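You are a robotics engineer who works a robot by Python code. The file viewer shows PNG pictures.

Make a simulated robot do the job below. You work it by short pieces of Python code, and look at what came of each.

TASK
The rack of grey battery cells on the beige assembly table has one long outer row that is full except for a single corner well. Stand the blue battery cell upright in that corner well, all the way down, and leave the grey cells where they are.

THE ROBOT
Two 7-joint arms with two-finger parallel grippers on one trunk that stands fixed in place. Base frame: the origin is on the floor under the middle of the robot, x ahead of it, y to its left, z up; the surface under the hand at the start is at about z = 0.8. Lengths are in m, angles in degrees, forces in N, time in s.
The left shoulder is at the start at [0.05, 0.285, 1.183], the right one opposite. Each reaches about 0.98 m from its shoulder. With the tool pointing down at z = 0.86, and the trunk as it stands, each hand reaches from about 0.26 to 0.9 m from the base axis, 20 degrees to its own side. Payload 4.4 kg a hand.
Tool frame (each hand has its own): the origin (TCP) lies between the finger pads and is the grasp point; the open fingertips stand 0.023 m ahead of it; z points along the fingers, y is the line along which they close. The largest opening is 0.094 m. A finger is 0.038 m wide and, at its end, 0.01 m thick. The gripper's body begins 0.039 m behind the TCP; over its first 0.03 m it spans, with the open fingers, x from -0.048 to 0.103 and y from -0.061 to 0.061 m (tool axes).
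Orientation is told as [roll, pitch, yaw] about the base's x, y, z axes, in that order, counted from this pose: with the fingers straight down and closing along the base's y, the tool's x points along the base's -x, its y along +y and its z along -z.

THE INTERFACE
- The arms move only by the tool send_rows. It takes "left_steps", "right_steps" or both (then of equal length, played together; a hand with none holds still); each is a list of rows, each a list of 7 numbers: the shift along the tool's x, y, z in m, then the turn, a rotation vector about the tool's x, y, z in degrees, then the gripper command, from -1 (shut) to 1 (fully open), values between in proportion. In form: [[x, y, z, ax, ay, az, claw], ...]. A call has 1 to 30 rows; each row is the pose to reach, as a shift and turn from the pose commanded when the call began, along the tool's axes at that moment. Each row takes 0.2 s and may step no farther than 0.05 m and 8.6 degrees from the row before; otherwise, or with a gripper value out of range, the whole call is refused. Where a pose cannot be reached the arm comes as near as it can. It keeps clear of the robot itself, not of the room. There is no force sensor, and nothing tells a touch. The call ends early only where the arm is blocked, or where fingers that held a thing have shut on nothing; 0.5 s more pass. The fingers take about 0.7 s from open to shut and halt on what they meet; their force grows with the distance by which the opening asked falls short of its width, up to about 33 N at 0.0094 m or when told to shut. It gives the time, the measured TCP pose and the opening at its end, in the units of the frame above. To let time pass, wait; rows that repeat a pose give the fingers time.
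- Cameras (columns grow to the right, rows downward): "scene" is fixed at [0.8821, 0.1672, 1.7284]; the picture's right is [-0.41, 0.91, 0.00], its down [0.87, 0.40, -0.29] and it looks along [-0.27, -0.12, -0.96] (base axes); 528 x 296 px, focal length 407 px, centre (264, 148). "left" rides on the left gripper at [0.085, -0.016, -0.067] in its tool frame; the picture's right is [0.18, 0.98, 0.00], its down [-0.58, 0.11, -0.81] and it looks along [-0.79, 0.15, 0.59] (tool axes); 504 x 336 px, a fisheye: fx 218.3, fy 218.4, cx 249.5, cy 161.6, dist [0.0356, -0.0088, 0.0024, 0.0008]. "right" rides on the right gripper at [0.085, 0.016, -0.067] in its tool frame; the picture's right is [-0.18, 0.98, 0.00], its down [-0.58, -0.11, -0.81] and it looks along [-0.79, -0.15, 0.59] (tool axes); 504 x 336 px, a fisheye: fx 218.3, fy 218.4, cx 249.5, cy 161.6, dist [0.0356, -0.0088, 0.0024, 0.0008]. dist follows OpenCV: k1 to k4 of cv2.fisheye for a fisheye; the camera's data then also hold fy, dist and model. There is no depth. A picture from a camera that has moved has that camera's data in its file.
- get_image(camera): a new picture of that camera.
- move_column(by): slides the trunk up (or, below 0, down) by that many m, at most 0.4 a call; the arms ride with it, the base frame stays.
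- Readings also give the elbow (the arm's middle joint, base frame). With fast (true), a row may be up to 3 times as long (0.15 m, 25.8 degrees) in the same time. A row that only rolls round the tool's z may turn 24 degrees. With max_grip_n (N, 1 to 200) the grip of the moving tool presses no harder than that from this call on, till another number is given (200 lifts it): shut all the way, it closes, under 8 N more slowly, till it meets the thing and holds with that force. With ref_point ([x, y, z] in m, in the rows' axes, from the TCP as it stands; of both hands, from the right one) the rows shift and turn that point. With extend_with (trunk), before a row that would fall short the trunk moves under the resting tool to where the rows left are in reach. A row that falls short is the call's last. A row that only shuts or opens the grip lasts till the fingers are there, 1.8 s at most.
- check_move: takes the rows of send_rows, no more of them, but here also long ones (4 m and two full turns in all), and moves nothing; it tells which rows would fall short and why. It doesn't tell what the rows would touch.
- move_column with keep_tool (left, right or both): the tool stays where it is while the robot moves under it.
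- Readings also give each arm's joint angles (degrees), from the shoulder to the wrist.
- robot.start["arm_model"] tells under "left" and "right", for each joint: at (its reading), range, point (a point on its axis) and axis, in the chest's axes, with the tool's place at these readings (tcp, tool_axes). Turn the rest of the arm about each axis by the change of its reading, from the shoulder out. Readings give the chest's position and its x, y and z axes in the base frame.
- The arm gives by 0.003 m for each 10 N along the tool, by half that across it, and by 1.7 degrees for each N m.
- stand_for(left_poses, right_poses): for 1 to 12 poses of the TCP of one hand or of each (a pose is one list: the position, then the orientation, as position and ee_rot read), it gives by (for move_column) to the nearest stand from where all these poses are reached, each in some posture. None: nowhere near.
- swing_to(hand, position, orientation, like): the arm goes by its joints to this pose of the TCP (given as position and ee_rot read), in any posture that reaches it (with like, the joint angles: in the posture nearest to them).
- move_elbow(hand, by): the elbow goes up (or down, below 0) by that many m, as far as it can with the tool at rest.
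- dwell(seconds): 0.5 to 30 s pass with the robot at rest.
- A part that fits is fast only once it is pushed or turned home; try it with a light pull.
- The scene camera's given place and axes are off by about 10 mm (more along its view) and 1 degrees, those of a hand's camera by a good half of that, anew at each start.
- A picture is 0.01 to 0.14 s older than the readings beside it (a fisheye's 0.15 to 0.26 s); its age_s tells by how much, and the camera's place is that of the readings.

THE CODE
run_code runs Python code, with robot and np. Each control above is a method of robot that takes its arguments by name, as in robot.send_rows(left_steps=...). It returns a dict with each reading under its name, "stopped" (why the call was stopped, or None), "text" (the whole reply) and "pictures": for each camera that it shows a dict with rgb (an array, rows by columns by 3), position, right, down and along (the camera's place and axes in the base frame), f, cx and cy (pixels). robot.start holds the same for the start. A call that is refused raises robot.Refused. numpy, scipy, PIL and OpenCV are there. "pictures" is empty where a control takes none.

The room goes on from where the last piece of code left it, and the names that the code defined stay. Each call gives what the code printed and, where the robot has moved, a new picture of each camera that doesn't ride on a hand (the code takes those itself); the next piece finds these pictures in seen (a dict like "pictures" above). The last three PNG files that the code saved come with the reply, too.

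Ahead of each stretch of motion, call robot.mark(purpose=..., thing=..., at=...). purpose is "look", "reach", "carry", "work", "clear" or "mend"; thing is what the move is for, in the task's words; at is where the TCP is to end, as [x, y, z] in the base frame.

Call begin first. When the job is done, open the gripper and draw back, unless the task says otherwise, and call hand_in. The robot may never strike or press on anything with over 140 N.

Request:
begin()

```text
The code runs in /workdir/runs/start0.
time: 0.0
left_position: [0.5876, 0.395, 1.0659]
left_ee_rot: [0.0, 0.0, 0.0]
left_opening: 0.0941
left_joint angles: [60.1, 52.0, -42.7, 101.5, 75.5, -115.2, 38.7]
left_elbow: [0.2915, 0.6089, 1.059]
right_position: [0.6765, -0.2057, 1.1454]
right_ee_rot: [0.0, 0.0, 0.0]
right_opening: 0.0939
right_joint angles: [82.0, 28.2, -59.5, 82.2, 78.4, -115.2, 49.5]
right_elbow: [0.4269, -0.4716, 1.1393]
trunk travel left (down, up): [-0.262, 0.301]
chest position: [0.0008, 0.0003, 1.1823]
chest axes: [[1.0, -0.0002, 0.0], [0.0002, 1.0, 0.0], [0.0, 0.0, 1.0]]
at 0 s; pictures: scene
```

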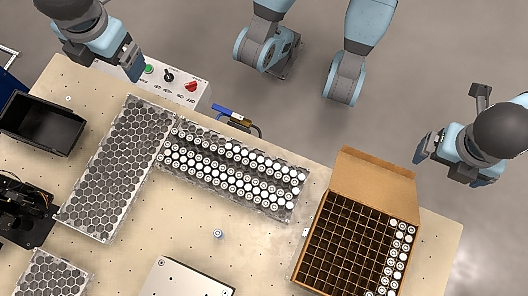

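```python
from PIL import Image
import cv2
print(robot.start.keys())
P={}
for c in ['scene','left','right']:
    r=robot.get_image(camera=c); P[c]=r['pictures'][c]
    print({k:v for k,v in P[c].items() if k!='rgb'})
def save(p,name,box=None,s=3):
    im=Image.fromarray(np.asarray(p['rgb'] if isinstance(p,dict) else p).astype(np.uint8))
    if box: im=im.crop(box)
    im.resize((int(im.width*s),int(im.height*s)),Image.BICUBIC).save(name)
save(P['scene'],'s.png',(140,95,340,255),7)
save(P['left'],'l.png',None,2.5)
save(P['right'],'r.png',None,2.5)
print(robot.start['arm_model'])
```

```text
dict_keys(['stopped', 'text', 'time', 'left_position', 'left_ee_rot', 'left_opening', 'left_joint angles', 'left_elbow', 'right_position', 'right_ee_rot', 'right_opening', 'right_joint angles', 'right_elbow', 'trunk travel left (down, up)', 'chest position', 'chest axes', 'pictures', 'arm_model'])
{'position': array([0.8821, 0.1672, 1.7284]), 'right': array([-0.4141,  0.9102,  0.    ]), 'down': array([ 0.8701,  0.3958, -0.2939]), 'along': array([-0.2675, -0.1217, -0.9559]), 'f': 406.6, 'cx': 264.0, 'cy': 148.0, 'age_s': 0.025}
{'position': array([0.502 , 0.3784, 1.1331]), 'right': array([-1.838e-01,  9.830e-01,  5.000e-04]), 'down': array([0.5823, 0.1086, 0.8057]), 'along': array([ 0.792 ,  0.1484, -0.5923]), 'f': 218.3, 'cx': 249.5, 'cy': 161.6, 'fy': 218.4, 'dist': array([ 0.0356, -0.0088,  0.0024,  0.0008]), 'model': 'fisheye', 'age_s': 0.25}
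{'position': array([ 0.5933, -0.1899,  1.2126]), 'right': array([ 1.840e-01,  9.829e-01, -8.000e-04]), 'down': array([ 0.5823, -0.1083,  0.8057]), 'along': array([ 0.7918, -0.1487, -0.5923]), 'f': 218.3, 'cx': 249.5, 'cy': 161.6, 'fy': 218.4, 'dist': array([ 0.0356, -0.0088,  0.0024,  0.0008]), 'model': 'fisheye', 'age_s': 0.237}
{'left': {'at': [60.15, 52.01, -42.68, 101.48, 75.52, -115.17, 38.67], 'range': [[-66.0, 170.0], [-23.0, 147.0], [-147.0, 147.0], [2.0, 144.0], [-164.0, 164.0], [-115.0, 115.0], [-172.0, 172.0]], 'point': [[0.05, 0.2094, 0.0], [0.05, 0.285, 0.0], [0.1173, 0.3843, -0.0386], [0.2908, 0.6077, -0.1212], [0.395, 0.5491, -0.0713], [0.5872, 0.3952, 0.0443], [0.5872, 0.3952, -0.0107]], 'axis': [[0.0, -1.0, 0.0], [0.4978, 0.0, 0.8673], [-0.5338, -0.7882, 0.3064], [0.1651, -0.4525, -0.8763], [-0.7065, 0.5657, -0.4252], [-0.625, -0.7807, -0.0001], [0.0, -0.0001, 1.0]], 'slides': [False, False, False, False, False, False, False], 'tcp': [0.5872, 0.3952, -0.1177], 'tool_axes': [[-1.0, 0.0001, 0.0], [0.0001, 1.0, 0.0001], [0.0, 0.0001, -1.0]]}, 'right': {'at': [82.0, 28.23, -59.5, 82.23, 78.4, -115.16, 49.46], 'range': [[-66.0, 170.0], [-23.0, 147.0], [-147.0, 147.0], [2.0, 144.0], [-164.0, 164.0], [-115.0, 115.0], [-172.0, 172.0]], 'point': [[0.05, -0.2094, 0.0], [0.05, -0.285, 0.0], [0.1599, -0.3446, -0.0155], [0.4259, -0.4685, -0.0426], [0.5172, -0.3919, 0.0082], [0.6771, -0.2047, 0.1238], [0.6771, -0.2047, 0.0688]], 'axis': [[0.0, -1.0, 0.0], [-0.1392, 0.0, -0.9903], [0.8724, -0.4731, -0.1227], [-0.1178, -0.4472, 0.8866], [0.588, 0.6881, 0.4252], [0.7602, -0.6497, 0.0002], [0.0002, -0.0001, -1.0]], 'slides': [False, False, False, False, False, False, False], 'tcp': [0.6771, -0.2047, -0.0382], 'tool_axes': [[-1.0, -0.0003, -0.0002], [-0.0003, 1.0, -0.0001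], [0.0002, -0.0001, -1.0]]}}
at 0 s; pictures: s.png, l.png, r.png
```

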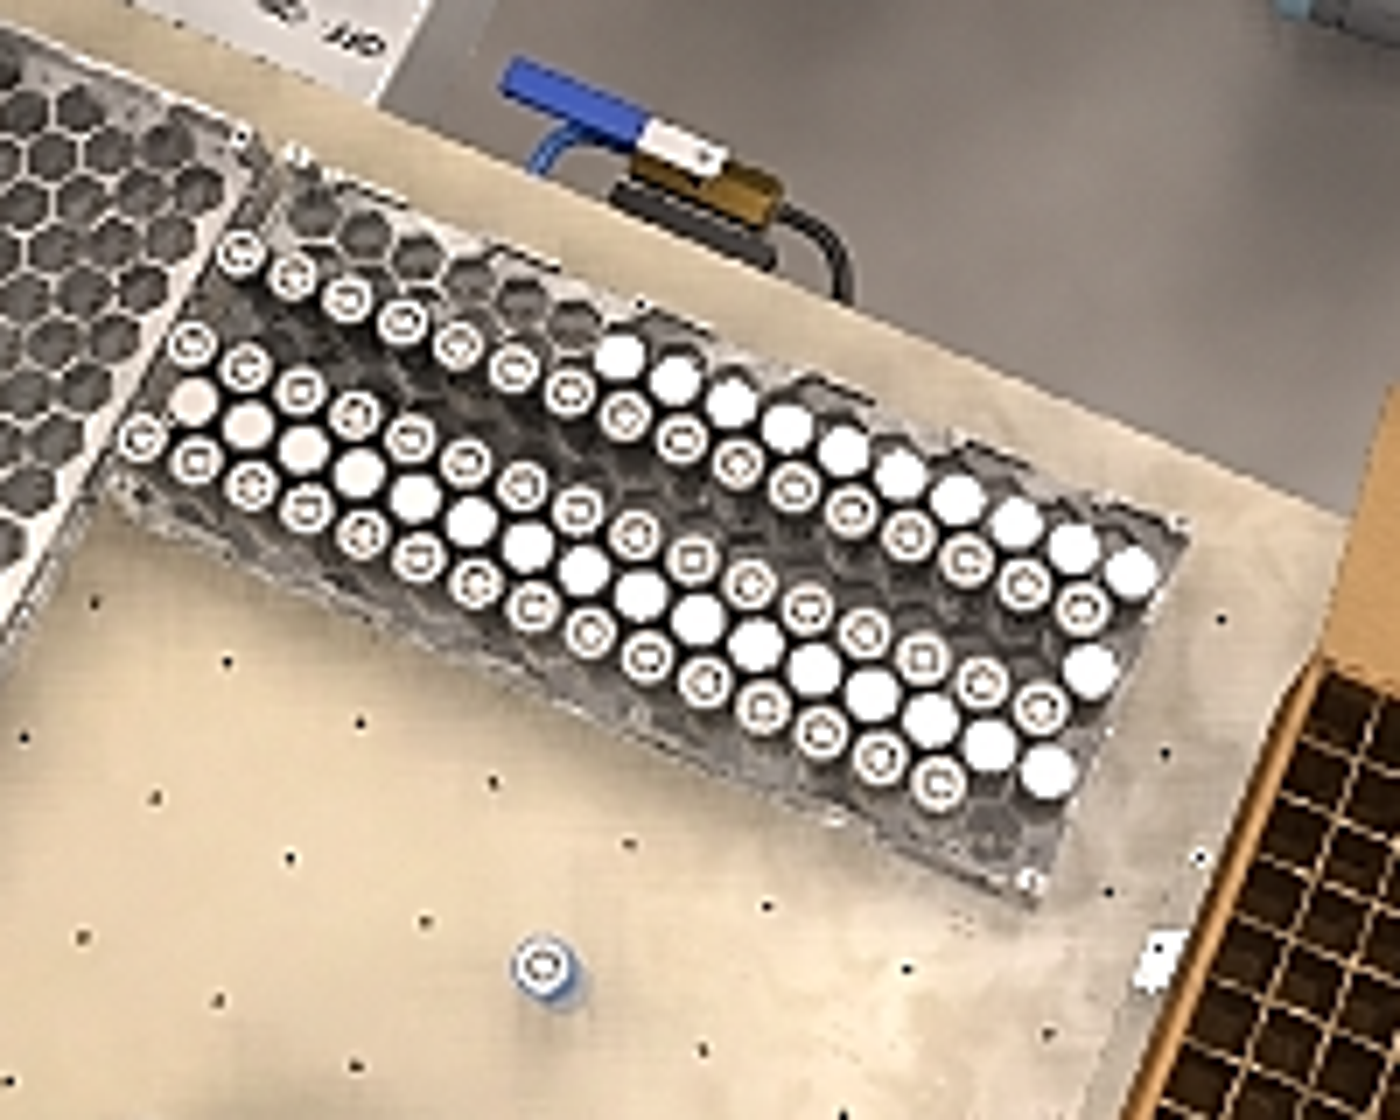

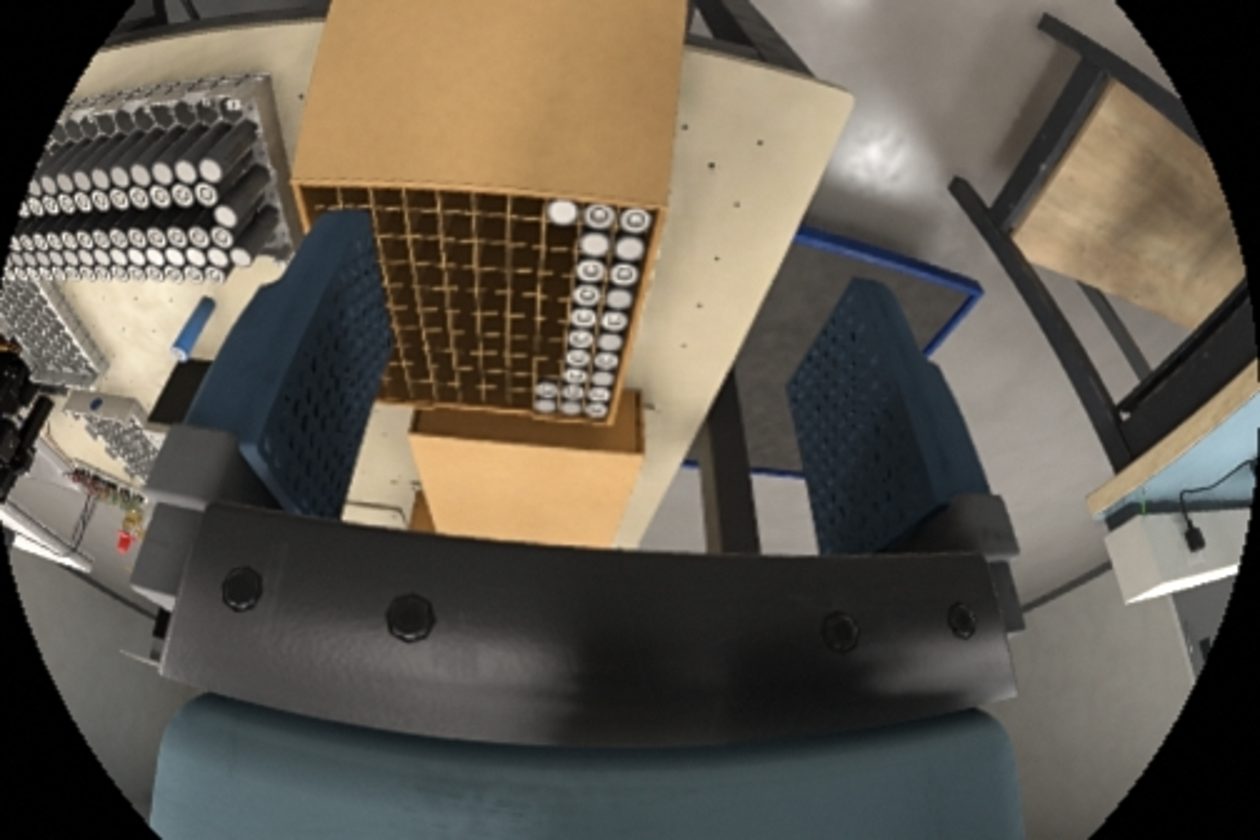

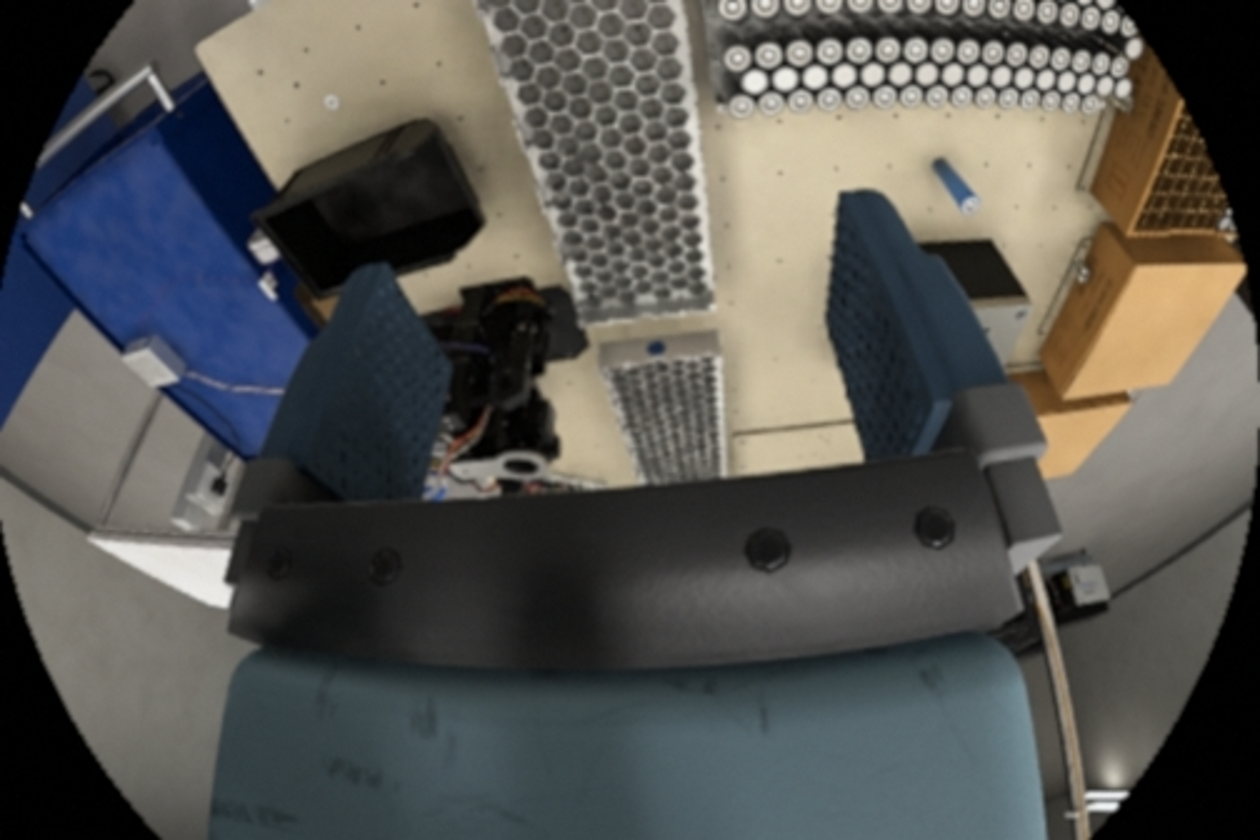

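```python
def ray(p,u,v):
    if p.get('model')=='fisheye':
        K=np.array([[p['f'],0,p['cx']],[0,p['fy'],p['cy']],[0,0,1.]])
        x=(u-p['cx'])/p['f'];y=(v-p['cy'])/p['fy'];td=np.hypot(x,y);t=td;k=p['dist']
        for _ in range(20):
            t=t-(t*(1+k[0]*t**2+k[1]*t**4+k[2]*t**6+k[3]*t**8)-td)/(1+3*k[0]*t**2+5*k[1]*t**4+7*k[2]*t**6+9*k[3]*t**8)
        d=np.array([np.sin(t)*x/td,np.sin(t)*y/td,np.cos(t)])
    else:
        d=np.array([(u-p['cx'])/p['f'],(v-p['cy'])/p['f'],1.])
    d=d[0]*np.array(p['right'])+d[1]*np.array(p['down'])+d[2]*np.array(p['along'])
    return np.array(p['position']),d/np.linalg.norm(d)
def proj(p,X):
    X=np.atleast_2d(X)-p['position']
    x=X@p['right'];y=X@p['down'];z=X@p['along']
    if p.get('model')=='fisheye':
        r=np.hypot(x,y);t=np.arctan2(r,z);k=p['dist']
        td=t*(1+k[0]*t**2+k[1]*t**4+k[2]*t**6+k[3]*t**8)
        return np.c_[p['cx']+p['f']*td*x/r,p['cy']+p['fy']*td*y/r]
    return np.c_[p['cx']+p['f']*x/z,p['cy']+p['f']*y/z]
def onz(p,u,v,z):
    o,d=ray(p,u,v);return o+d*(z-o[2])/d[2]
def tri(*rs):
    A=np.zeros((3,3));b=np.zeros(3)
    for o,d in rs:
        M=np.eye(3)-np.outer(d,d);A+=M;b+=M@o
    X=np.linalg.solve(A,b)
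    return X,[round(float(np.linalg.norm(np.cross(X-o,d))),4) for o,d in rs]
np.set_printoptions(precision=4,suppress=True)
S=lambda x,y:ray(P['scene'],140+x/7-.5,95+y/7-.5)
L=lambda x,y:ray(P['left'],x/2.5-.5,y/2.5-.5)
R_=lambda x,y:ray(P['right'],x/2.5-.5,y/2.5-.5)
print('blue top',tri(S(542,965),L(181,354),R_(969,204)))
print('blue bot',tri(L(208,302),R_(941,166)))
print('rack last far row',tri(S(938,783),L(214,274),R_(1095,103)))
print('rack 2nd row last',tri(S(1047,772),L(240,257),R_(1123,87)))
print('near row last',tri(S(1130,572),L(211,170)))
print('far row first',tri(S(143,438),R_(741,105)))
save(P['scene'],'s.png',None,3)
save(P['left'],'l.png',(0,10,160,170),7)
save(P['right'],'r.png',(280,0,504,150),6)
```

```text
blue top (array([0.8463, 0.0451, 0.8676]), [0.0028, 0.0045, 0.0065])
blue bot (array([0.841 , 0.0454, 0.8095]), [0.0032, 0.0032])
rack last far row (array([0.7455, 0.1317, 0.875 ]), [0.0065, 0.0014, 0.0069])
rack 2nd row last (array([0.7296, 0.1593, 0.8732]), [0.0054, 0.0017, 0.0062])
near row last (array([0.6654, 0.1557, 0.8695]), [0.0019, 0.0019])
far row first (array([ 0.7515, -0.1429,  0.8576]), [0.0034, 0.0034])
at 0 s; pictures: s.png, l.png, r.png
```

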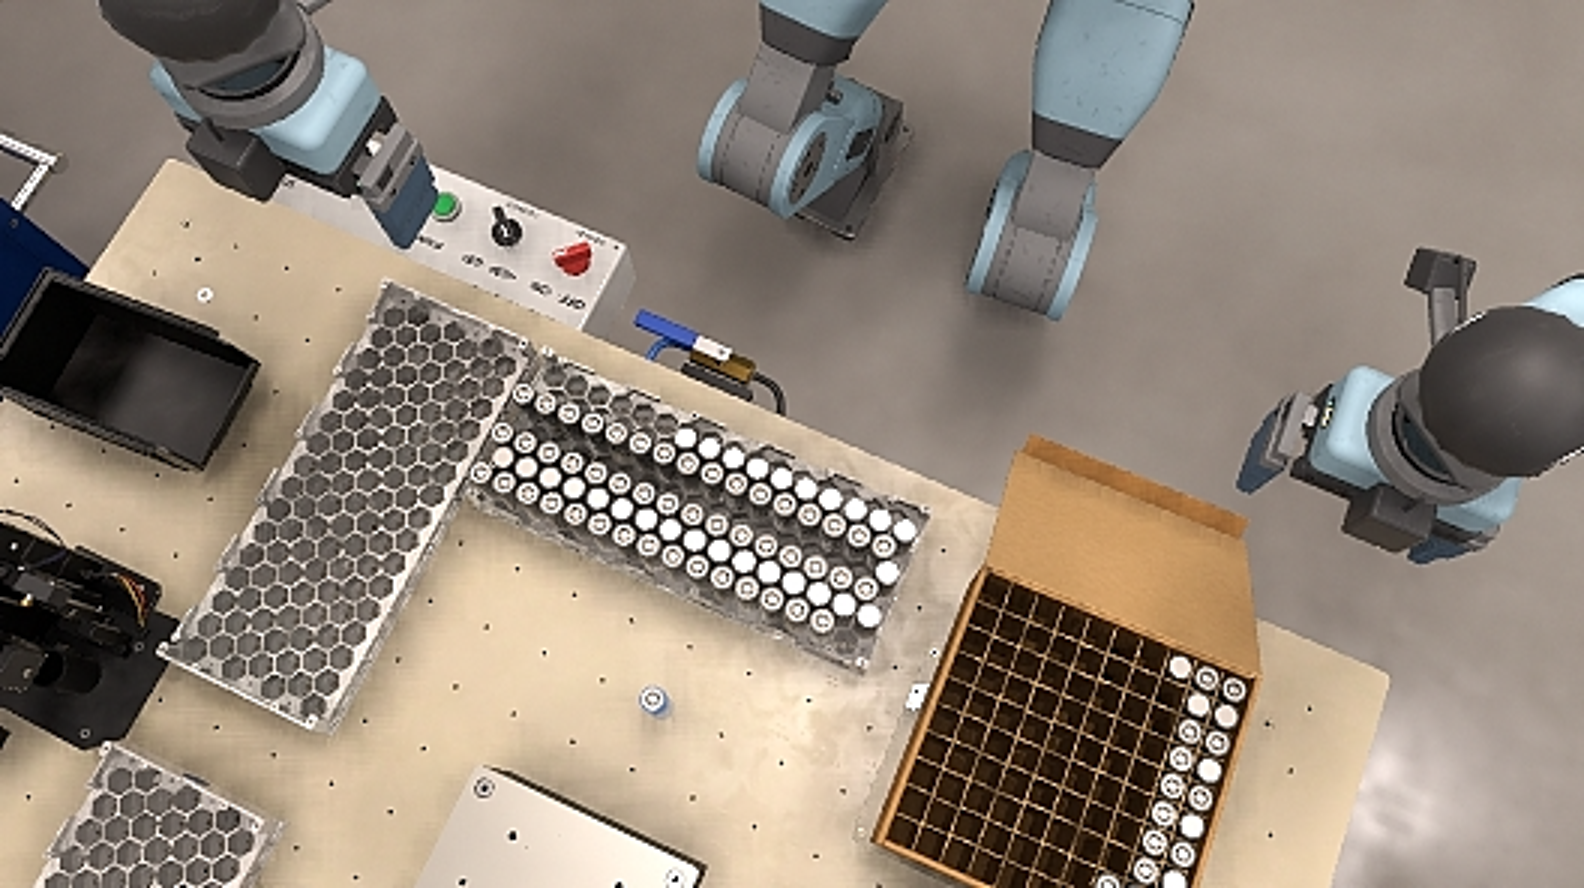

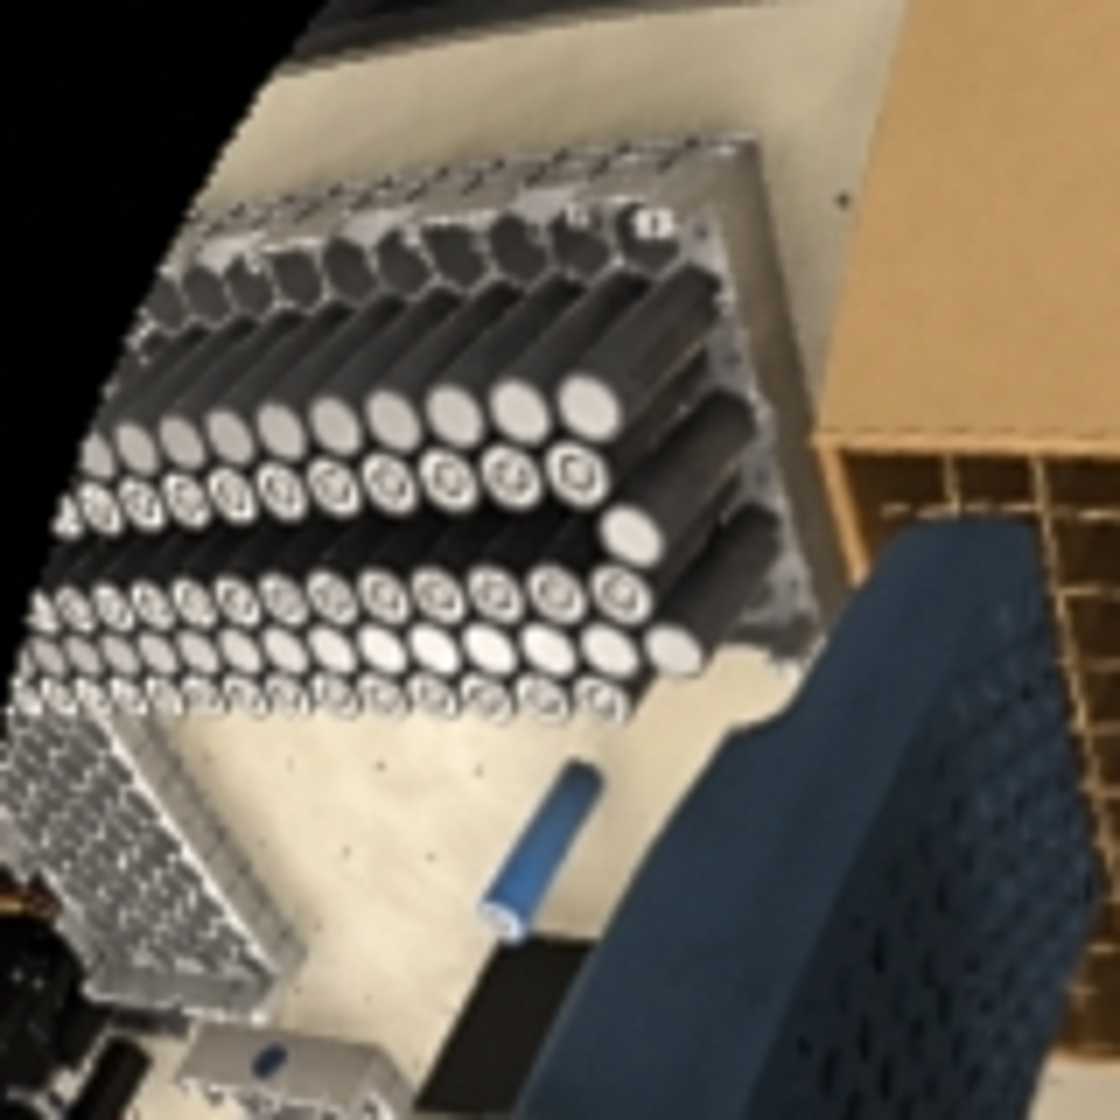

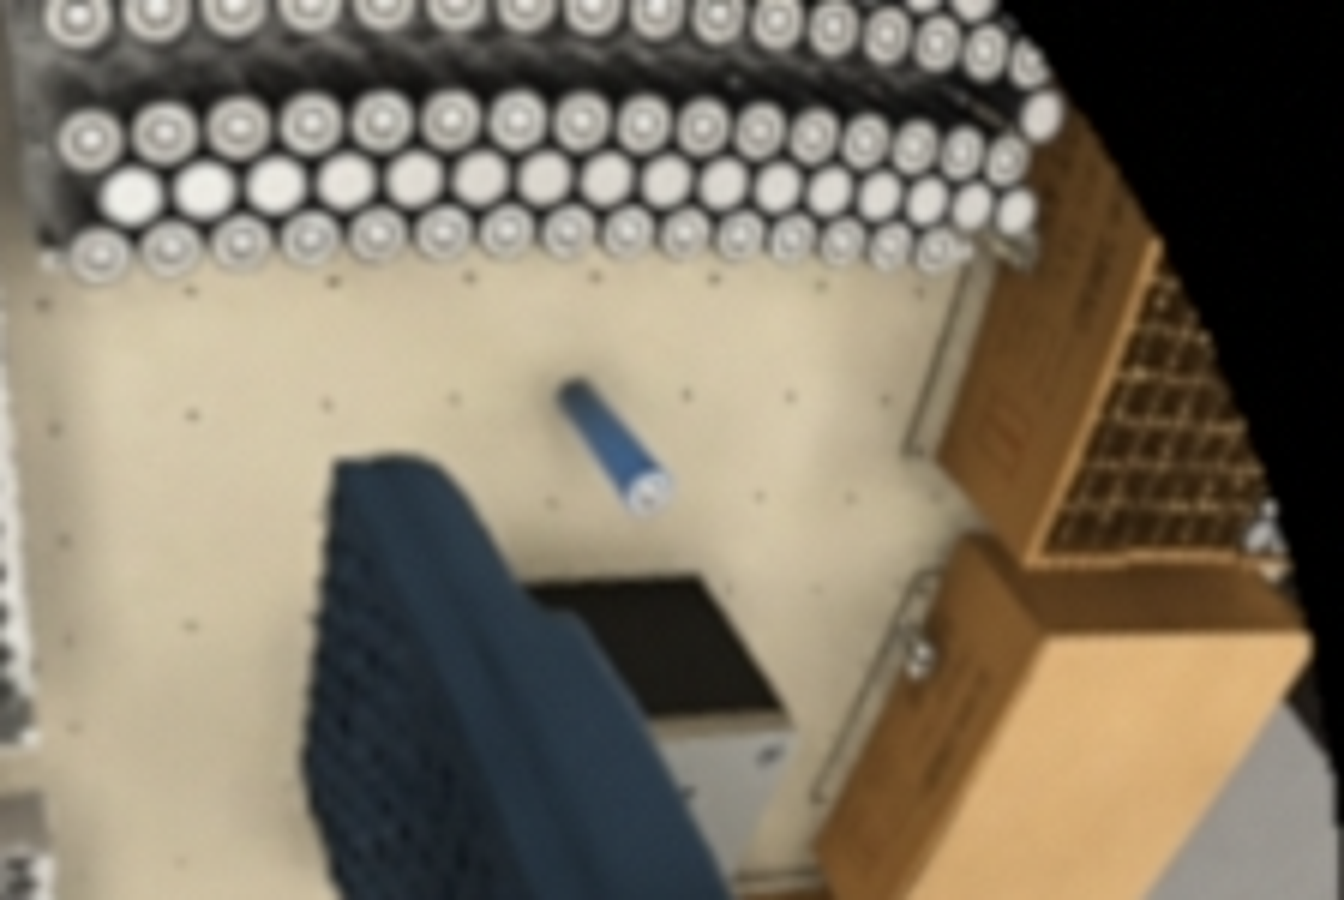

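```python
from scipy.spatial.transform import Rotation as Rot
R0=np.diag([-1.,1,-1])
def Rof(rpy): return Rot.from_euler('xyz',rpy,degrees=True).as_matrix()@R0
def rpyof(R): return Rot.from_matrix(R@R0.T).as_euler('xyz',degrees=True)
for yaw in [0,-20,-45,-70,-90]:
  for pitch in [0,-5,-10,-15,-20]:
    try:
        r=robot.stand_for(left_poses=[[0.845,0.045,0.878,0,pitch,yaw],[0.845,0.045,0.93,0,pitch,yaw]])
        print(yaw,pitch,Rof([0,pitch,yaw])[:,2],r['text'].replace('\n',' | ')[:200])
    except Exception as e: print(e)
S3=lambda x,y:ray(P['scene'],x/3-.5,y/3-.5)
L7=lambda x,y:ray(P['left'],x/7-.5,10+y/7-.5)
R6=lambda x,y:ray(P['right'],280+x/6-.5,y/6-.5)
print('box near right top',tri(S3(984,568),L7(815,440),R6(1155,240)))
print('box near left top',tri(S3(1260,678),L(665,203)))
print('box far right top',tri(S3(873,840),R6(1028,565)))
print('rack near-left top corner',tri(S(1185,528),L7(712,205)))
print('rack near-left bottom corner',tri(S(1190,540),L7(755,135)))
print('rack far-left top corner screw',tri(S(1030,880),L7(790,668)))
print('block corner top',tri(S3(705,868),R6(790,722)))
```

```text
0 0 [ 0.  0. -1.] by: None
0 -5 [ 0.0872  0.     -0.9962] by: None
0 -10 [ 0.1736  0.     -0.9848] by: None
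0 -15 [ 0.2588  0.     -0.9659] by: None
0 -20 [ 0.342   0.     -0.9397] by: -0.1
-20 0 [ 0.  0. -1.] by: None
-20 -5 [ 0.0819 -0.0298 -0.9962] by: None
-20 -10 [ 0.1632 -0.0594 -0.9848] by: None
-20 -15 [ 0.2432 -0.0885 -0.9659] by: None
-20 -20 [ 0.3214 -0.117  -0.9397] by: -0.1
-45 0 [ 0.  0. -1.] by: None
-45 -5 [ 0.0616 -0.0616 -0.9962] by: None
-45 -10 [ 0.1228 -0.1228 -0.9848] by: None
-45 -15 [ 0.183  -0.183  -0.9659] by: None
-45 -20 [ 0.2418 -0.2418 -0.9397] by: None
-70 0 [ 0.  0. -1.] by: None
-70 -5 [ 0.0298 -0.0819 -0.9962] by: None
-70 -10 [ 0.0594 -0.1632 -0.9848] by: None
-70 -15 [ 0.0885 -0.2432 -0.9659] by: None
-70 -20 [ 0.117  -0.3214 -0.9397] by: None
-90 0 [ 0.  0. -1.] by: None
-90 -5 [ 0.     -0.0872 -0.9962] by: None
-90 -10 [ 0.     -0.1736 -0.9848] by: None
-90 -15 [ 0.     -0.2588 -0.9659] by: None
-90 -20 [ 0.     -0.342  -0.9397] by: None
box near right top (array([0.6875, 0.2142, 0.8849]), [0.0152, 0.0205, 0.0324])
box near left top (array([0.6617, 0.4273, 0.8701]), [0.0039, 0.0039])
box far right top (array([0.8673, 0.223 , 0.8813]), [0.0051, 0.0051])
rack near-left top corner (array([0.6359, 0.1679, 0.8268]), [0.0011, 0.0011])
rack near-left bottom corner (array([0.6304, 0.1691, 0.8022]), [0.0015, 0.0015])
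rack far-left top corner screw (array([0.7629, 0.1672, 0.8418]), [0.0008, 0.0008])
block corner top (array([0.933 , 0.1268, 0.8896]), [0.0003, 0.0003])
at 0 s; pictures: scene
```

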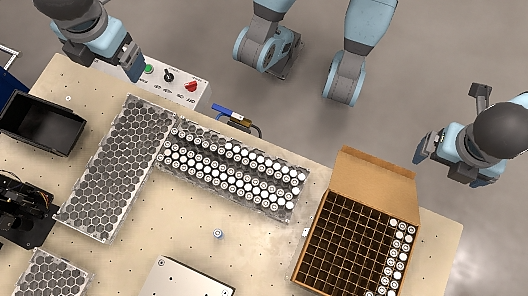

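```python
from scipy.optimize import least_squares
AM=robot.start['arm_model']['left']
def fk(q,chestz=1.1823,pts=False):
    R=np.eye(3);t=np.zeros(3);out=[]
    for i in range(7):
        a=np.array(AM['axis'][i]);p=np.array(AM['point'][i])
        out.append(R@p+t+[0.0008,0.0003,chestz])
        Ri=Rot.from_rotvec(a/np.linalg.norm(a)*np.radians(q[i]-AM['at'][i])).as_matrix()
        t=t+R@(p-Ri@p);R=R@Ri
    X=R@np.array(AM['tcp'])+t+[0.0008,0.0003,chestz];RR=R@np.array(AM['tool_axes']).T
    return (X,RR,np.array(out)) if pts else (X,RR)
for e in [2,10,20,30,40,50]:
    q=list(AM['at']);q[3]=e
    o=fk(q,pts=True)[2];print(e,np.linalg.norm(o[5]-o[1]))
cur=np.array(robot.start['left_position']);curR=Rof([0,0,0])
def row(p,R,g,p0=None,Rc=None):
    p0=cur if p0 is None else p0;Rc=curR if Rc is None else Rc
    return [*(Rc.T@(np.array(p)-p0)).tolist(),*Rot.from_matrix(Rc.T@R).as_rotvec(degrees=True).tolist(),float(g)]
for yaw,pitch in [(-17,-15),(-17,-20),(-17,-25),(-17,-30),(-40,-25),(-40,-30)]:
    r=robot.check_move(left_steps=[row([0.845,0.045,0.93],Rof([0,pitch,yaw]),0),row([0.845,0.045,0.878],Rof([0,pitch,yaw]),0)])
    print(yaw,pitch,r['text'])
for yaw,pitch in [(-17,-20),(-60,-20),(-90,-20),(-90,0),(0,0)]:
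    r=robot.check_move(left_steps=[row([0.746,0.151,0.96],Rof([0,pitch,yaw]),0),row([0.746,0.151,0.895],Rof([0,pitch,yaw]),0)])
    print('well',yaw,pitch,r['text'])
```

```text
2 0.8205817356717005
10 0.8203806364701219
20 0.8145140633987349
30 0.8024523467801963
40 0.7842874584526618
50 0.7601579284370841
-17 -15 every row is in reach
-17 -20 every row is in reach
-17 -25 every row is in reach
-17 -30 every row is in reach
-40 -25 every row is in reach
-40 -30 every row is in reach
well -17 -20 every row is in reach
well -60 -20 every row is in reach
well -90 -20 every row is in reach
well -90 0 every row is in reach
well 0 0 every row is in reach
at 0 s; pictures: scene
```

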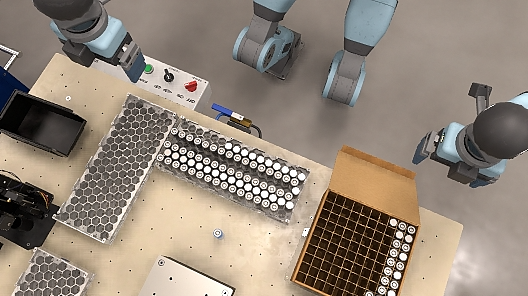

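```python
from scipy.ndimage import map_coordinates, gaussian_filter
cells=[(0,i) for i in range(15)]+[(1,i) for i in range(16)]+[(2,i) for i in range(16)]+[(3,15)]+[(4,i) for i in range(16)]+[(5,i) for i in range(6,16)]
def lat(G,ri,dz=0):
    ri=np.atleast_2d(ri).astype(float)
    a=-ri[:,0]*G[5];b=(ri[:,1]-15+0.5*(ri[:,0]%2))*G[4]
    c,s=np.cos(G[3]),np.sin(G[3])
    return np.c_[G[0]+c*a-s*b,G[1]+s*a+c*b,np.full(len(a),G[2]+dz)]
def corr(p,e):
    Rm=np.c_[p['right'],p['down'],p['along']];U,_,Vt=np.linalg.svd(Rm);Rm=U@Vt
    R2=Rm@Rot.from_rotvec(e[3:6]).as_matrix()
    q=dict(p);q['position']=np.array(p['position'])+Rm@e[:3];q['right'],q['down'],q['along']=R2.T
    return q
def avg(cam,n=6):
    ps=[robot.get_image(camera=cam)['pictures'][cam] for _ in range(n)]
    q=dict(ps[-1]);q['rgb']=np.mean([p['rgb'].astype(float) for p in ps],0)
    q['sd']=float(np.std([p['rgb'].astype(float) for p in ps],0).mean());return q
for c in P: P[c]=avg(c,3);print(c,P[c]['sd'],P[c]['position'])
s7=lambda x,y:(140+x/7-.5,95+y/7-.5);l7=lambda x,y:(x/7-.5,10+y/7-.5);r6=lambda x,y:(280+x/6-.5,y/6-.5)
obs={'scene':[((0,0),s7(143,438)),((0,14),s7(938,783)),((1,15),s7(1047,772)),((5,15),s7(1130,572)),((4,0),s7(241,253)),((5,6),s7(620,357)),((3,15),s7(1090,670))],
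'left':[((5,15),l7(589,408)),((4,15),l7(578,473)),((3,15),l7(632,537)),((2,15),l7(621,594)),((1,15),l7(673,650)),((0,14),l7(601,700)),((5,7),l7(136,450)),((2,8),l7(237,600))],
'right':[((0,0),r6(100,255)),((1,0),r6(132,196)),((2,0),r6(90,140)),((4,0),r6(78,15)),((1,15),r6(1017,212)),((3,15),r6(1043,116)),((0,14),r6(936,250)),((1,7),r6(606,180))]}
blue={'scene':s7(542,965),'left':l7(501,920),'right':r6(650,492)}
def ba0(obs):
    def res(x):
        G=x[:6];B=x[6:9];o=[]
        for k,c in enumerate(['scene','left','right']):
            e=x[9+6*k:15+6*k];q=corr(P[c],e)
            o+=list(((proj(q,lat(G,[a for a,b in obs[c]]))-np.array([b for a,b in obs[c]]))/0.3).ravel())
            o+=list((proj(q,B)[0]-blue[c])/0.3)
            f=1 if k==0 else .55
            o+=list(e[:3]/(0.007*f))+list(e[3:]/np.radians(.7*f))
        return np.array(o)
    s=least_squares(res,np.r_[0.746,0.151,0.872,0,0.0195,0.017,0.845,0.045,0.867,np.zeros(18)],x_scale=0.01,loss='soft_l1')
    return s
s=ba0(obs);X0=s.x
print(X0[:6],X0[4:6]*1000,X0[6:9]);print(X0[9:].reshape(3,6));print(np.sqrt(np.mean(s.fun**2)),np.sqrt(np.diag(np.linalg.inv(s.jac.T@s.jac)))[:9])
def ortho(p,x0,x1,y0,y1,z,res=0.00025):
    xs=np.arange(x0,x1,res);ys=np.arange(y0,y1,res)
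    XX,YY=np.meshgrid(xs,ys,indexing='ij')
    uv=proj(p,np.c_[XX.ravel(),YY.ravel(),np.full(XX.size,z)]).astype(np.float32)
    return np.clip(cv2.remap(p['rgb'].astype(np.float32),uv[:,0].reshape(XX.shape),uv[:,1].reshape(XX.shape),cv2.INTER_CUBIC),0,255)
Q={c:corr(P[c],X0[9+6*k:15+6*k]) for k,c in enumerate(['scene','left','right'])}
save(ortho(Q['scene'],0.62,0.88,-0.16,0.24,0.826,0.0003),'s.png',None,1)
print('blue bottom',tri(ray(Q['left'],*l7(584,778)),ray(Q['right'],*r6(575,395))))
print('near-left rack top',tri(ray(Q['left'],*l7(712,205)),ray(Q['scene'],*s7(1185,528))))
print('table dots',tri(ray(Q['right'],*r6(686,395)),ray(Q['scene'],*s7(703,1050))),tri(ray(Q['right'],*r6(714,279)),ray(Q['scene'],*s7(767,906))))
```

```text
scene 0.5498831222721715 [0.8821 0.1672 1.7284]
left 1.157494522835073 [0.502  0.3784 1.1331]
right 3.292960933884722 [ 0.5933 -0.1899  1.2126]
[0.7424 0.1515 0.8746 0.0114 0.0195 0.0169] [19.5198 16.8876] [0.8409 0.0459 0.8699]
[[ 0.0039 -0.0024 -0.0095  0.0072  0.0024  0.0029]
 [-0.0029 -0.0022  0.0017 -0.0012  0.0002  0.0102]
 [ 0.0015  0.0004 -0.0006 -0.0075  0.0016 -0.0036]]
0.5024637815811389 [0.004  0.0036 0.0052 0.0051 0.0002 0.0002 0.0047 0.0035 0.0054]
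blue bottom (array([0.8411, 0.0456, 0.8069]), [0.0005, 0.0005])
near-left rack top (array([0.6288, 0.1727, 0.8339]), [0.0035, 0.0035])
table dots (array([0.841 , 0.095 , 0.8059]), [0.0003, 0.0003]) (array([0.7912, 0.0947, 0.8067]), [0.0, 0.0])
at 0 s; pictures: s.png
```

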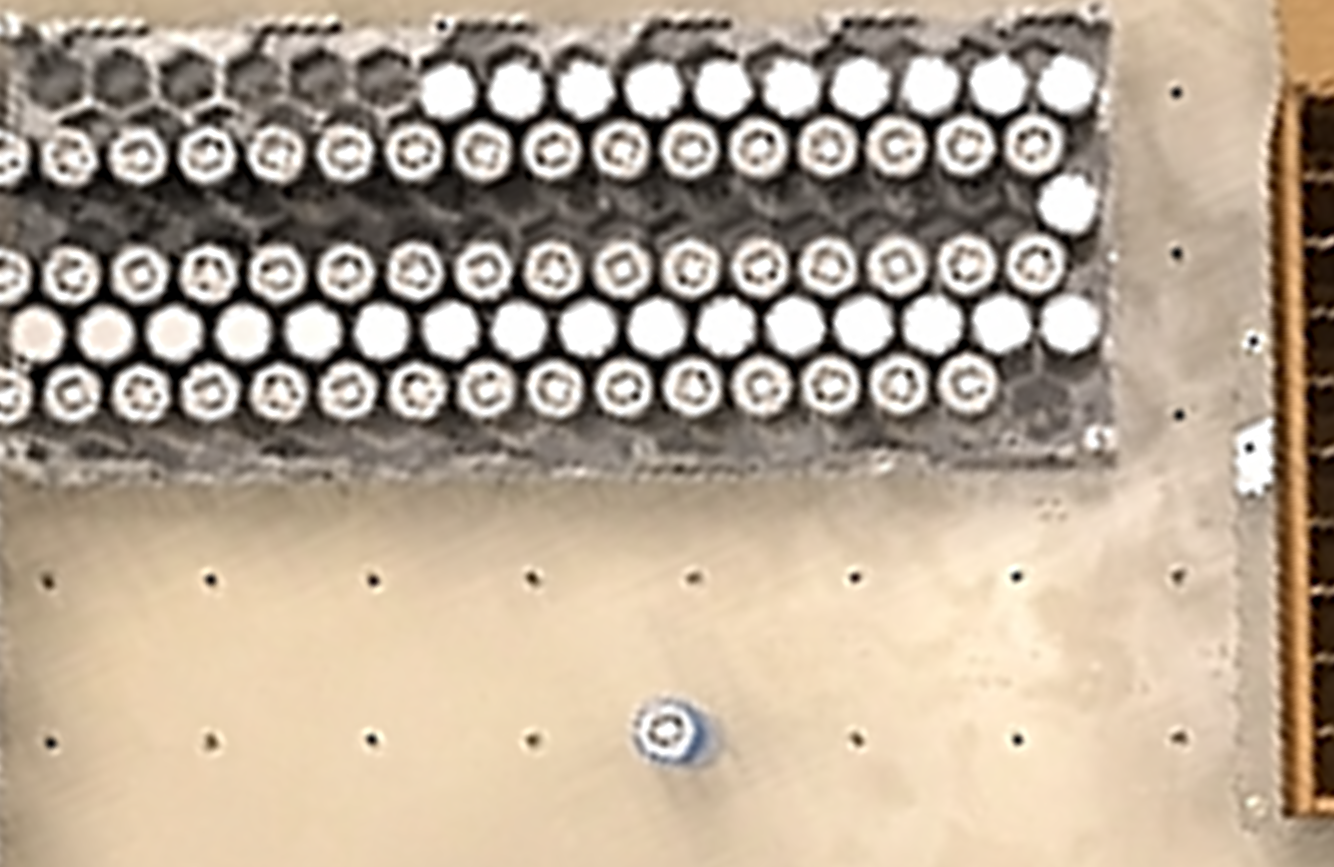

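```python
from scipy.spatial.transform import Slerp
cur=np.array(robot.start['left_position']);curR=Rof([0,0,0]);curg=1.0
gof=lambda w:w/0.094*2-1
LOG=[]
def send(poses,**kw):
    global cur,curR,curg
    rows=[row(p,R,g) for p,R,g in poses]
    r=robot.send_rows(left_steps=rows,**kw)
    cur,curR,curg=np.array(poses[-1][0]),poses[-1][1],poses[-1][2]
    print('cmd',cur,rpyof(curR),'| read',r['left_position'],r['left_ee_rot'],r['left_opening'],r['left_joint angles'],r['chest position'],'stopped',r['stopped'])
    LOG.append((cur.copy(),curR.copy(),r));return r
def line(p,R,g,n,ease=True):
    sl=Slerp([0,1],Rot.from_matrix([curR,R]));out=[]
    for k in range(1,n+1):
        t=k/n;t=0.5*t+0.5*(3*t*t-2*t**3) if ease else t
        out.append((cur+(np.array(p)-cur)*t,sl(min(t,1)).as_matrix(),curg+(g-curg)*t))
    return out
Rp=Rof([0,-15,-35])
print(robot.check_move(left_steps=[row([0.70,0.235,1.005],Rof([0,-7,-30]),0),row([0.825,0.056,0.925],Rp,0),row([0.837,0.049,0.88],Rp,0)])['text'])
robot.mark(purpose='reach',thing='blue battery cell',at=[0.836,0.049,0.881])
r=send(line([0.70,0.235,1.005],Rof([0,-7,-30]),gof(0.066),7))
print(r['text'])
V=[dict(P['left'],cmd=(np.array(robot.start['left_position']),Rof([0,0,0])),read=robot.start)]
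def view(n=4):
    p=avg('left',n);p['cmd']=(cur.copy(),curR.copy());p['read']=LOG[-1][2];V.append(p)
    Rr=Rof(p['read']['left_ee_rot']);print('cam in read tool',Rr.T@(p['position']-p['read']['left_position']),'in cmd tool',curR.T@(p['position']-cur),curR.T@p['along'],curR.T@p['right'],p['sd'])
    return p
p=view();save(p,'l.png',None,3)
```

```text
every row is in reach
cmd [0.7   0.235 1.005] [  0.  -7. -30.] | read [0.7005, 0.2356, 1.0035] [-0.2, -6.7, -30.0] 0.0658 [72.0, 34.2, -64.4, 84.0, 71.7, -96.6, 14.2] [0.0008, 0.0002, 1.1823] stopped None
time: 1.9
left_position: [0.7005, 0.2356, 1.0035]
left_ee_rot: [-0.2, -6.7, -30.0]
left_opening: 0.0658
left_joint angles: [72.0, 34.2, -64.4, 84.0, 71.7, -96.6, 14.2]
left_elbow: [0.3938, 0.5074, 1.0825]
right_position: [0.6765, -0.2059, 1.1454]
right_ee_rot: [0.0, 0.0, 0.0]
right_opening: 0.0939
right_joint angles: [82.0, 28.3, -59.5, 82.2, 78.4, -115.2, 49.5]
right_elbow: [0.4269, -0.4716, 1.1393]
left joints allow a turn about the tool's z of: [180.0, -170.0]
trunk travel left (down, up): [-0.262, 0.301]
chest position: [0.0008, 0.0002, 1.1823]
chest axes: [[1.0, -0.0001, 0.0], [0.0001, 1.0, 0.0001], [0.0, -0.0001, 1.0]]
cam in read tool [ 0.0834 -0.0164 -0.0679] in cmd tool [ 0.0831 -0.0154 -0.0669] [-0.7884  0.1457  0.5976] [0.1823 0.9832 0.0008] 4.816614596172727
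at 2 s; pictures: scene, l.png
```

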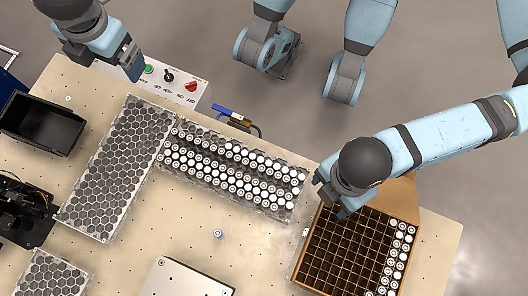

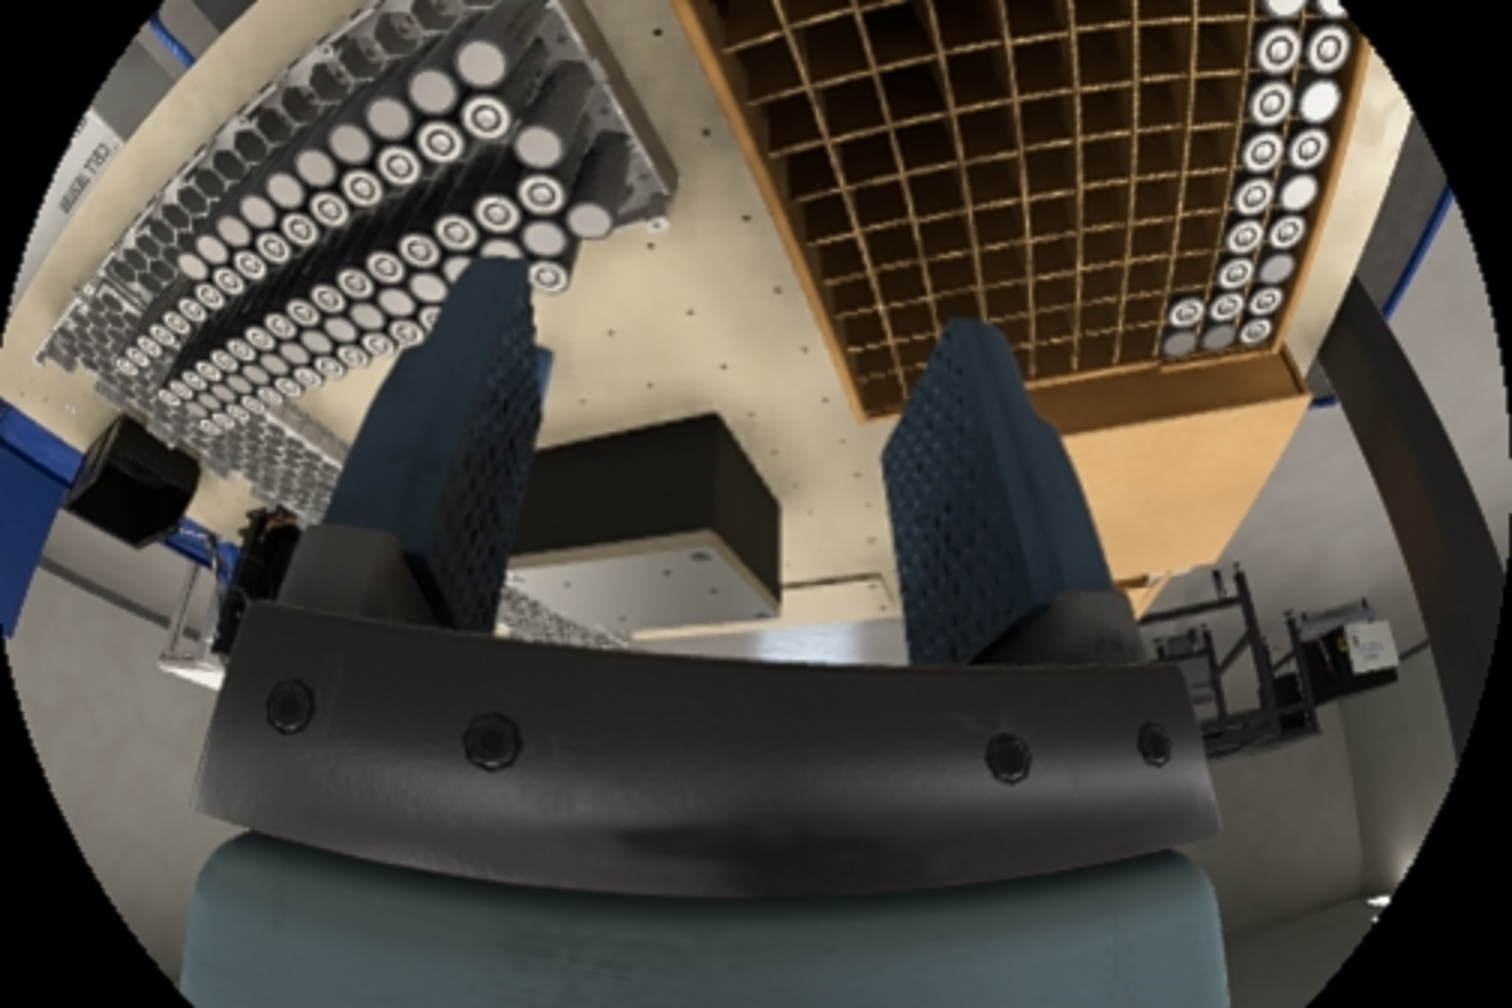

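```python
for i in range(3):
    r=robot.get_image(camera='left');p=r['pictures']['left'];print(r.keys() if i==0 else '',p['position'],p['along'],p['rgb'].mean(),r.get('left_position'),r.get('left_ee_rot'),r.get('time'))
V.pop();p=view()
for v in V:
    X,RR=fk(v['read']['left_joint angles']);print('fk',X,rpyof(RR),'cam in fk',RR.T@(v['position']-X),RR.T@v['along'],RR.T@v['right'])
save(p,'l.png',(100,0,380,230),5)
```

```text
dict_keys(['stopped', 'text', 'taken', 'pictures']) [0.6138 0.267  1.0613] [ 0.8136 -0.3015 -0.4971] 77.1977021132527 None None None
 [0.6138 0.267  1.0613] [ 0.8136 -0.3015 -0.4971] 77.58285108024691 None None None
 [0.6138 0.267  1.0613] [ 0.8136 -0.3015 -0.4971] 74.75143298059965 None None None
cam in read tool [ 0.0834 -0.0164 -0.0679] in cmd tool [ 0.0831 -0.0154 -0.0669] [-0.7884  0.1457  0.5976] [0.1823 0.9832 0.0008] 2.145740347712752
fk [0.5878 0.3954 1.064 ] [0.0476 0.0688 0.0005] cam in fk [ 0.0859 -0.0169 -0.069 ] [-0.7927  0.1479  0.5915] [0.1838 0.983  0.0005]
fk [0.7017 0.2363 1.004 ] [ -0.1249  -6.6495 -30.0413] cam in fk [ 0.0842 -0.0176 -0.0675] [-0.7919  0.1476  0.5925] [ 0.183   0.9831 -0.0003]
at 2 s; pictures: l.png
```

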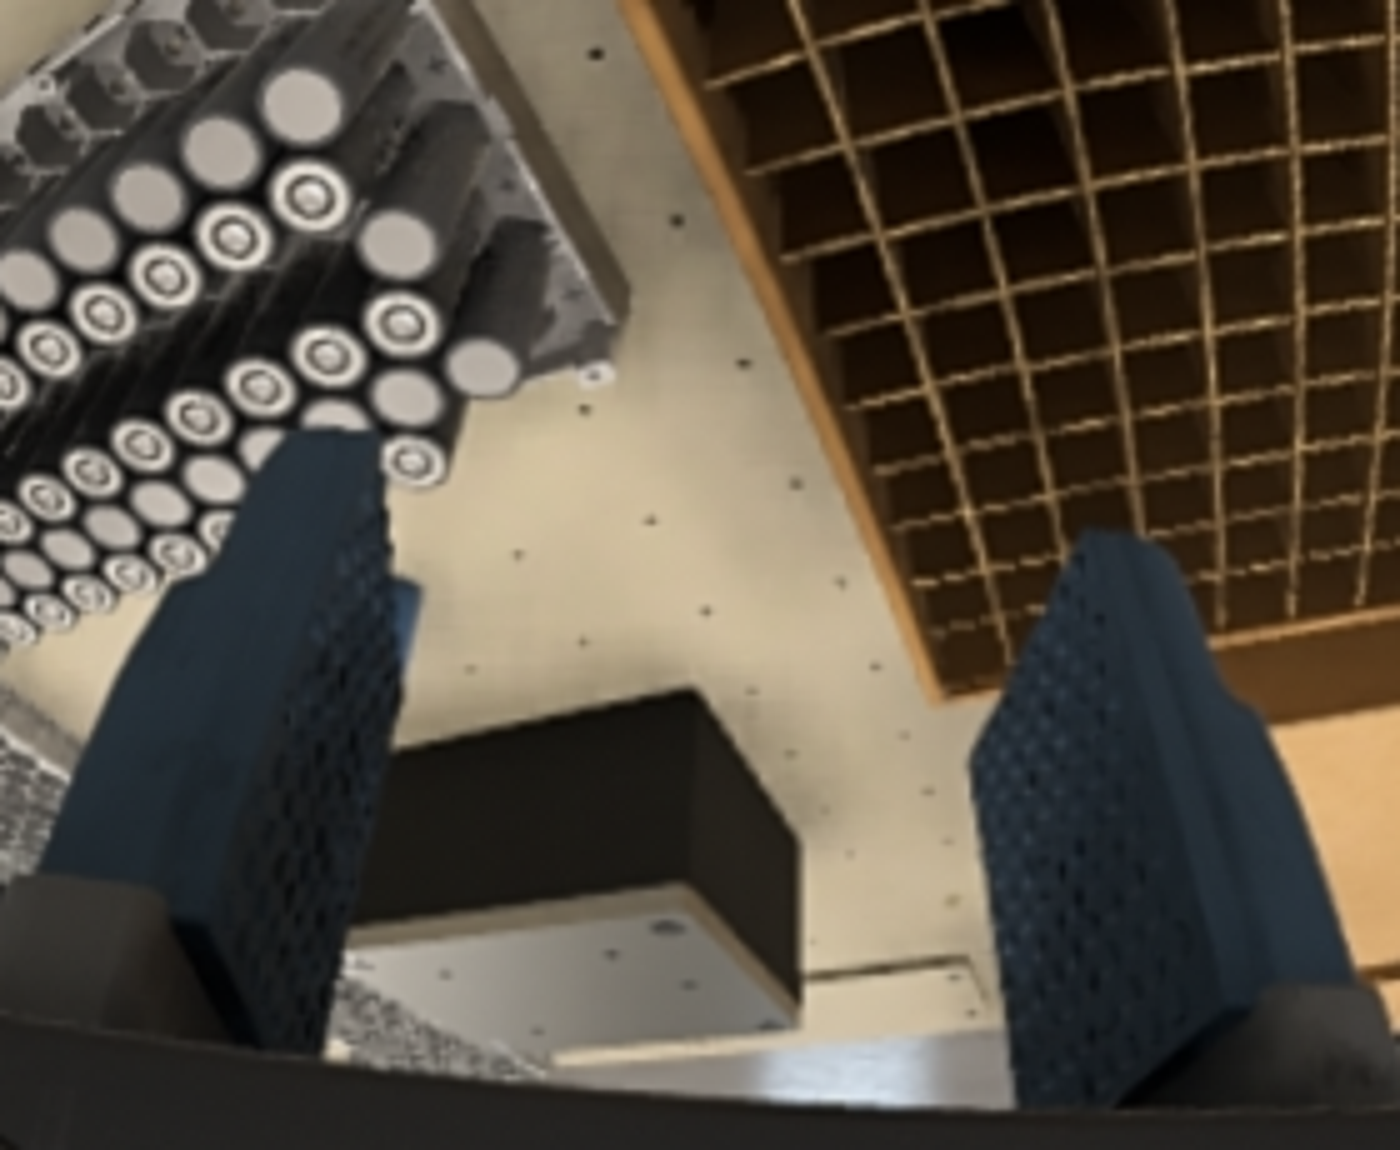

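```python
CT=dict(V[0]);CT['position']=np.array([0.0845,-0.0163,-0.0673]);CT['right']=np.array([0.1836,0.983,0]);CT['along']=np.array([-0.7921,0.148,0.5922]);CT['down']=np.cross(CT['along'],CT['right'])
print(CT['down'])
def padview(v,y,e=np.zeros(6),res=0.000125):
    q=corr(CT,e)
    xs=np.arange(-0.035,0.035,res);zs=np.arange(-0.035,0.04,res)
    ZZ,XX=np.meshgrid(zs,xs,indexing='ij')
    uv=proj(q,np.c_[XX.ravel(),np.full(XX.size,y),ZZ.ravel()]).astype(np.float32)
    im=cv2.remap(v['rgb'].astype(np.float32),uv[:,0].reshape(XX.shape),uv[:,1].reshape(XX.shape),cv2.INTER_CUBIC)
    im=(np.clip(im/160,0,1)**0.6*255).astype(np.uint8).copy()
    for x in [-0.019,0,0.019]: cv2.line(im,(int((x+.035)/res),0),(int((x+.035)/res),im.shape[0]),(255,0,0),1)
    for z in [0,0.023]: cv2.line(im,(0,int((z+.035)/res)),(im.shape[1],int((z+.035)/res)),(255,0,0),1)
    return im
save(np.vstack([np.hstack([padview(V[0],-0.047),padview(V[0],0.047)]),np.hstack([padview(V[1],-0.033),padview(V[1],0.033)])]),'f.png',None,1)
```

```text
[-0.5821  0.1087 -0.8058]
at 2 s; pictures: f.png
```

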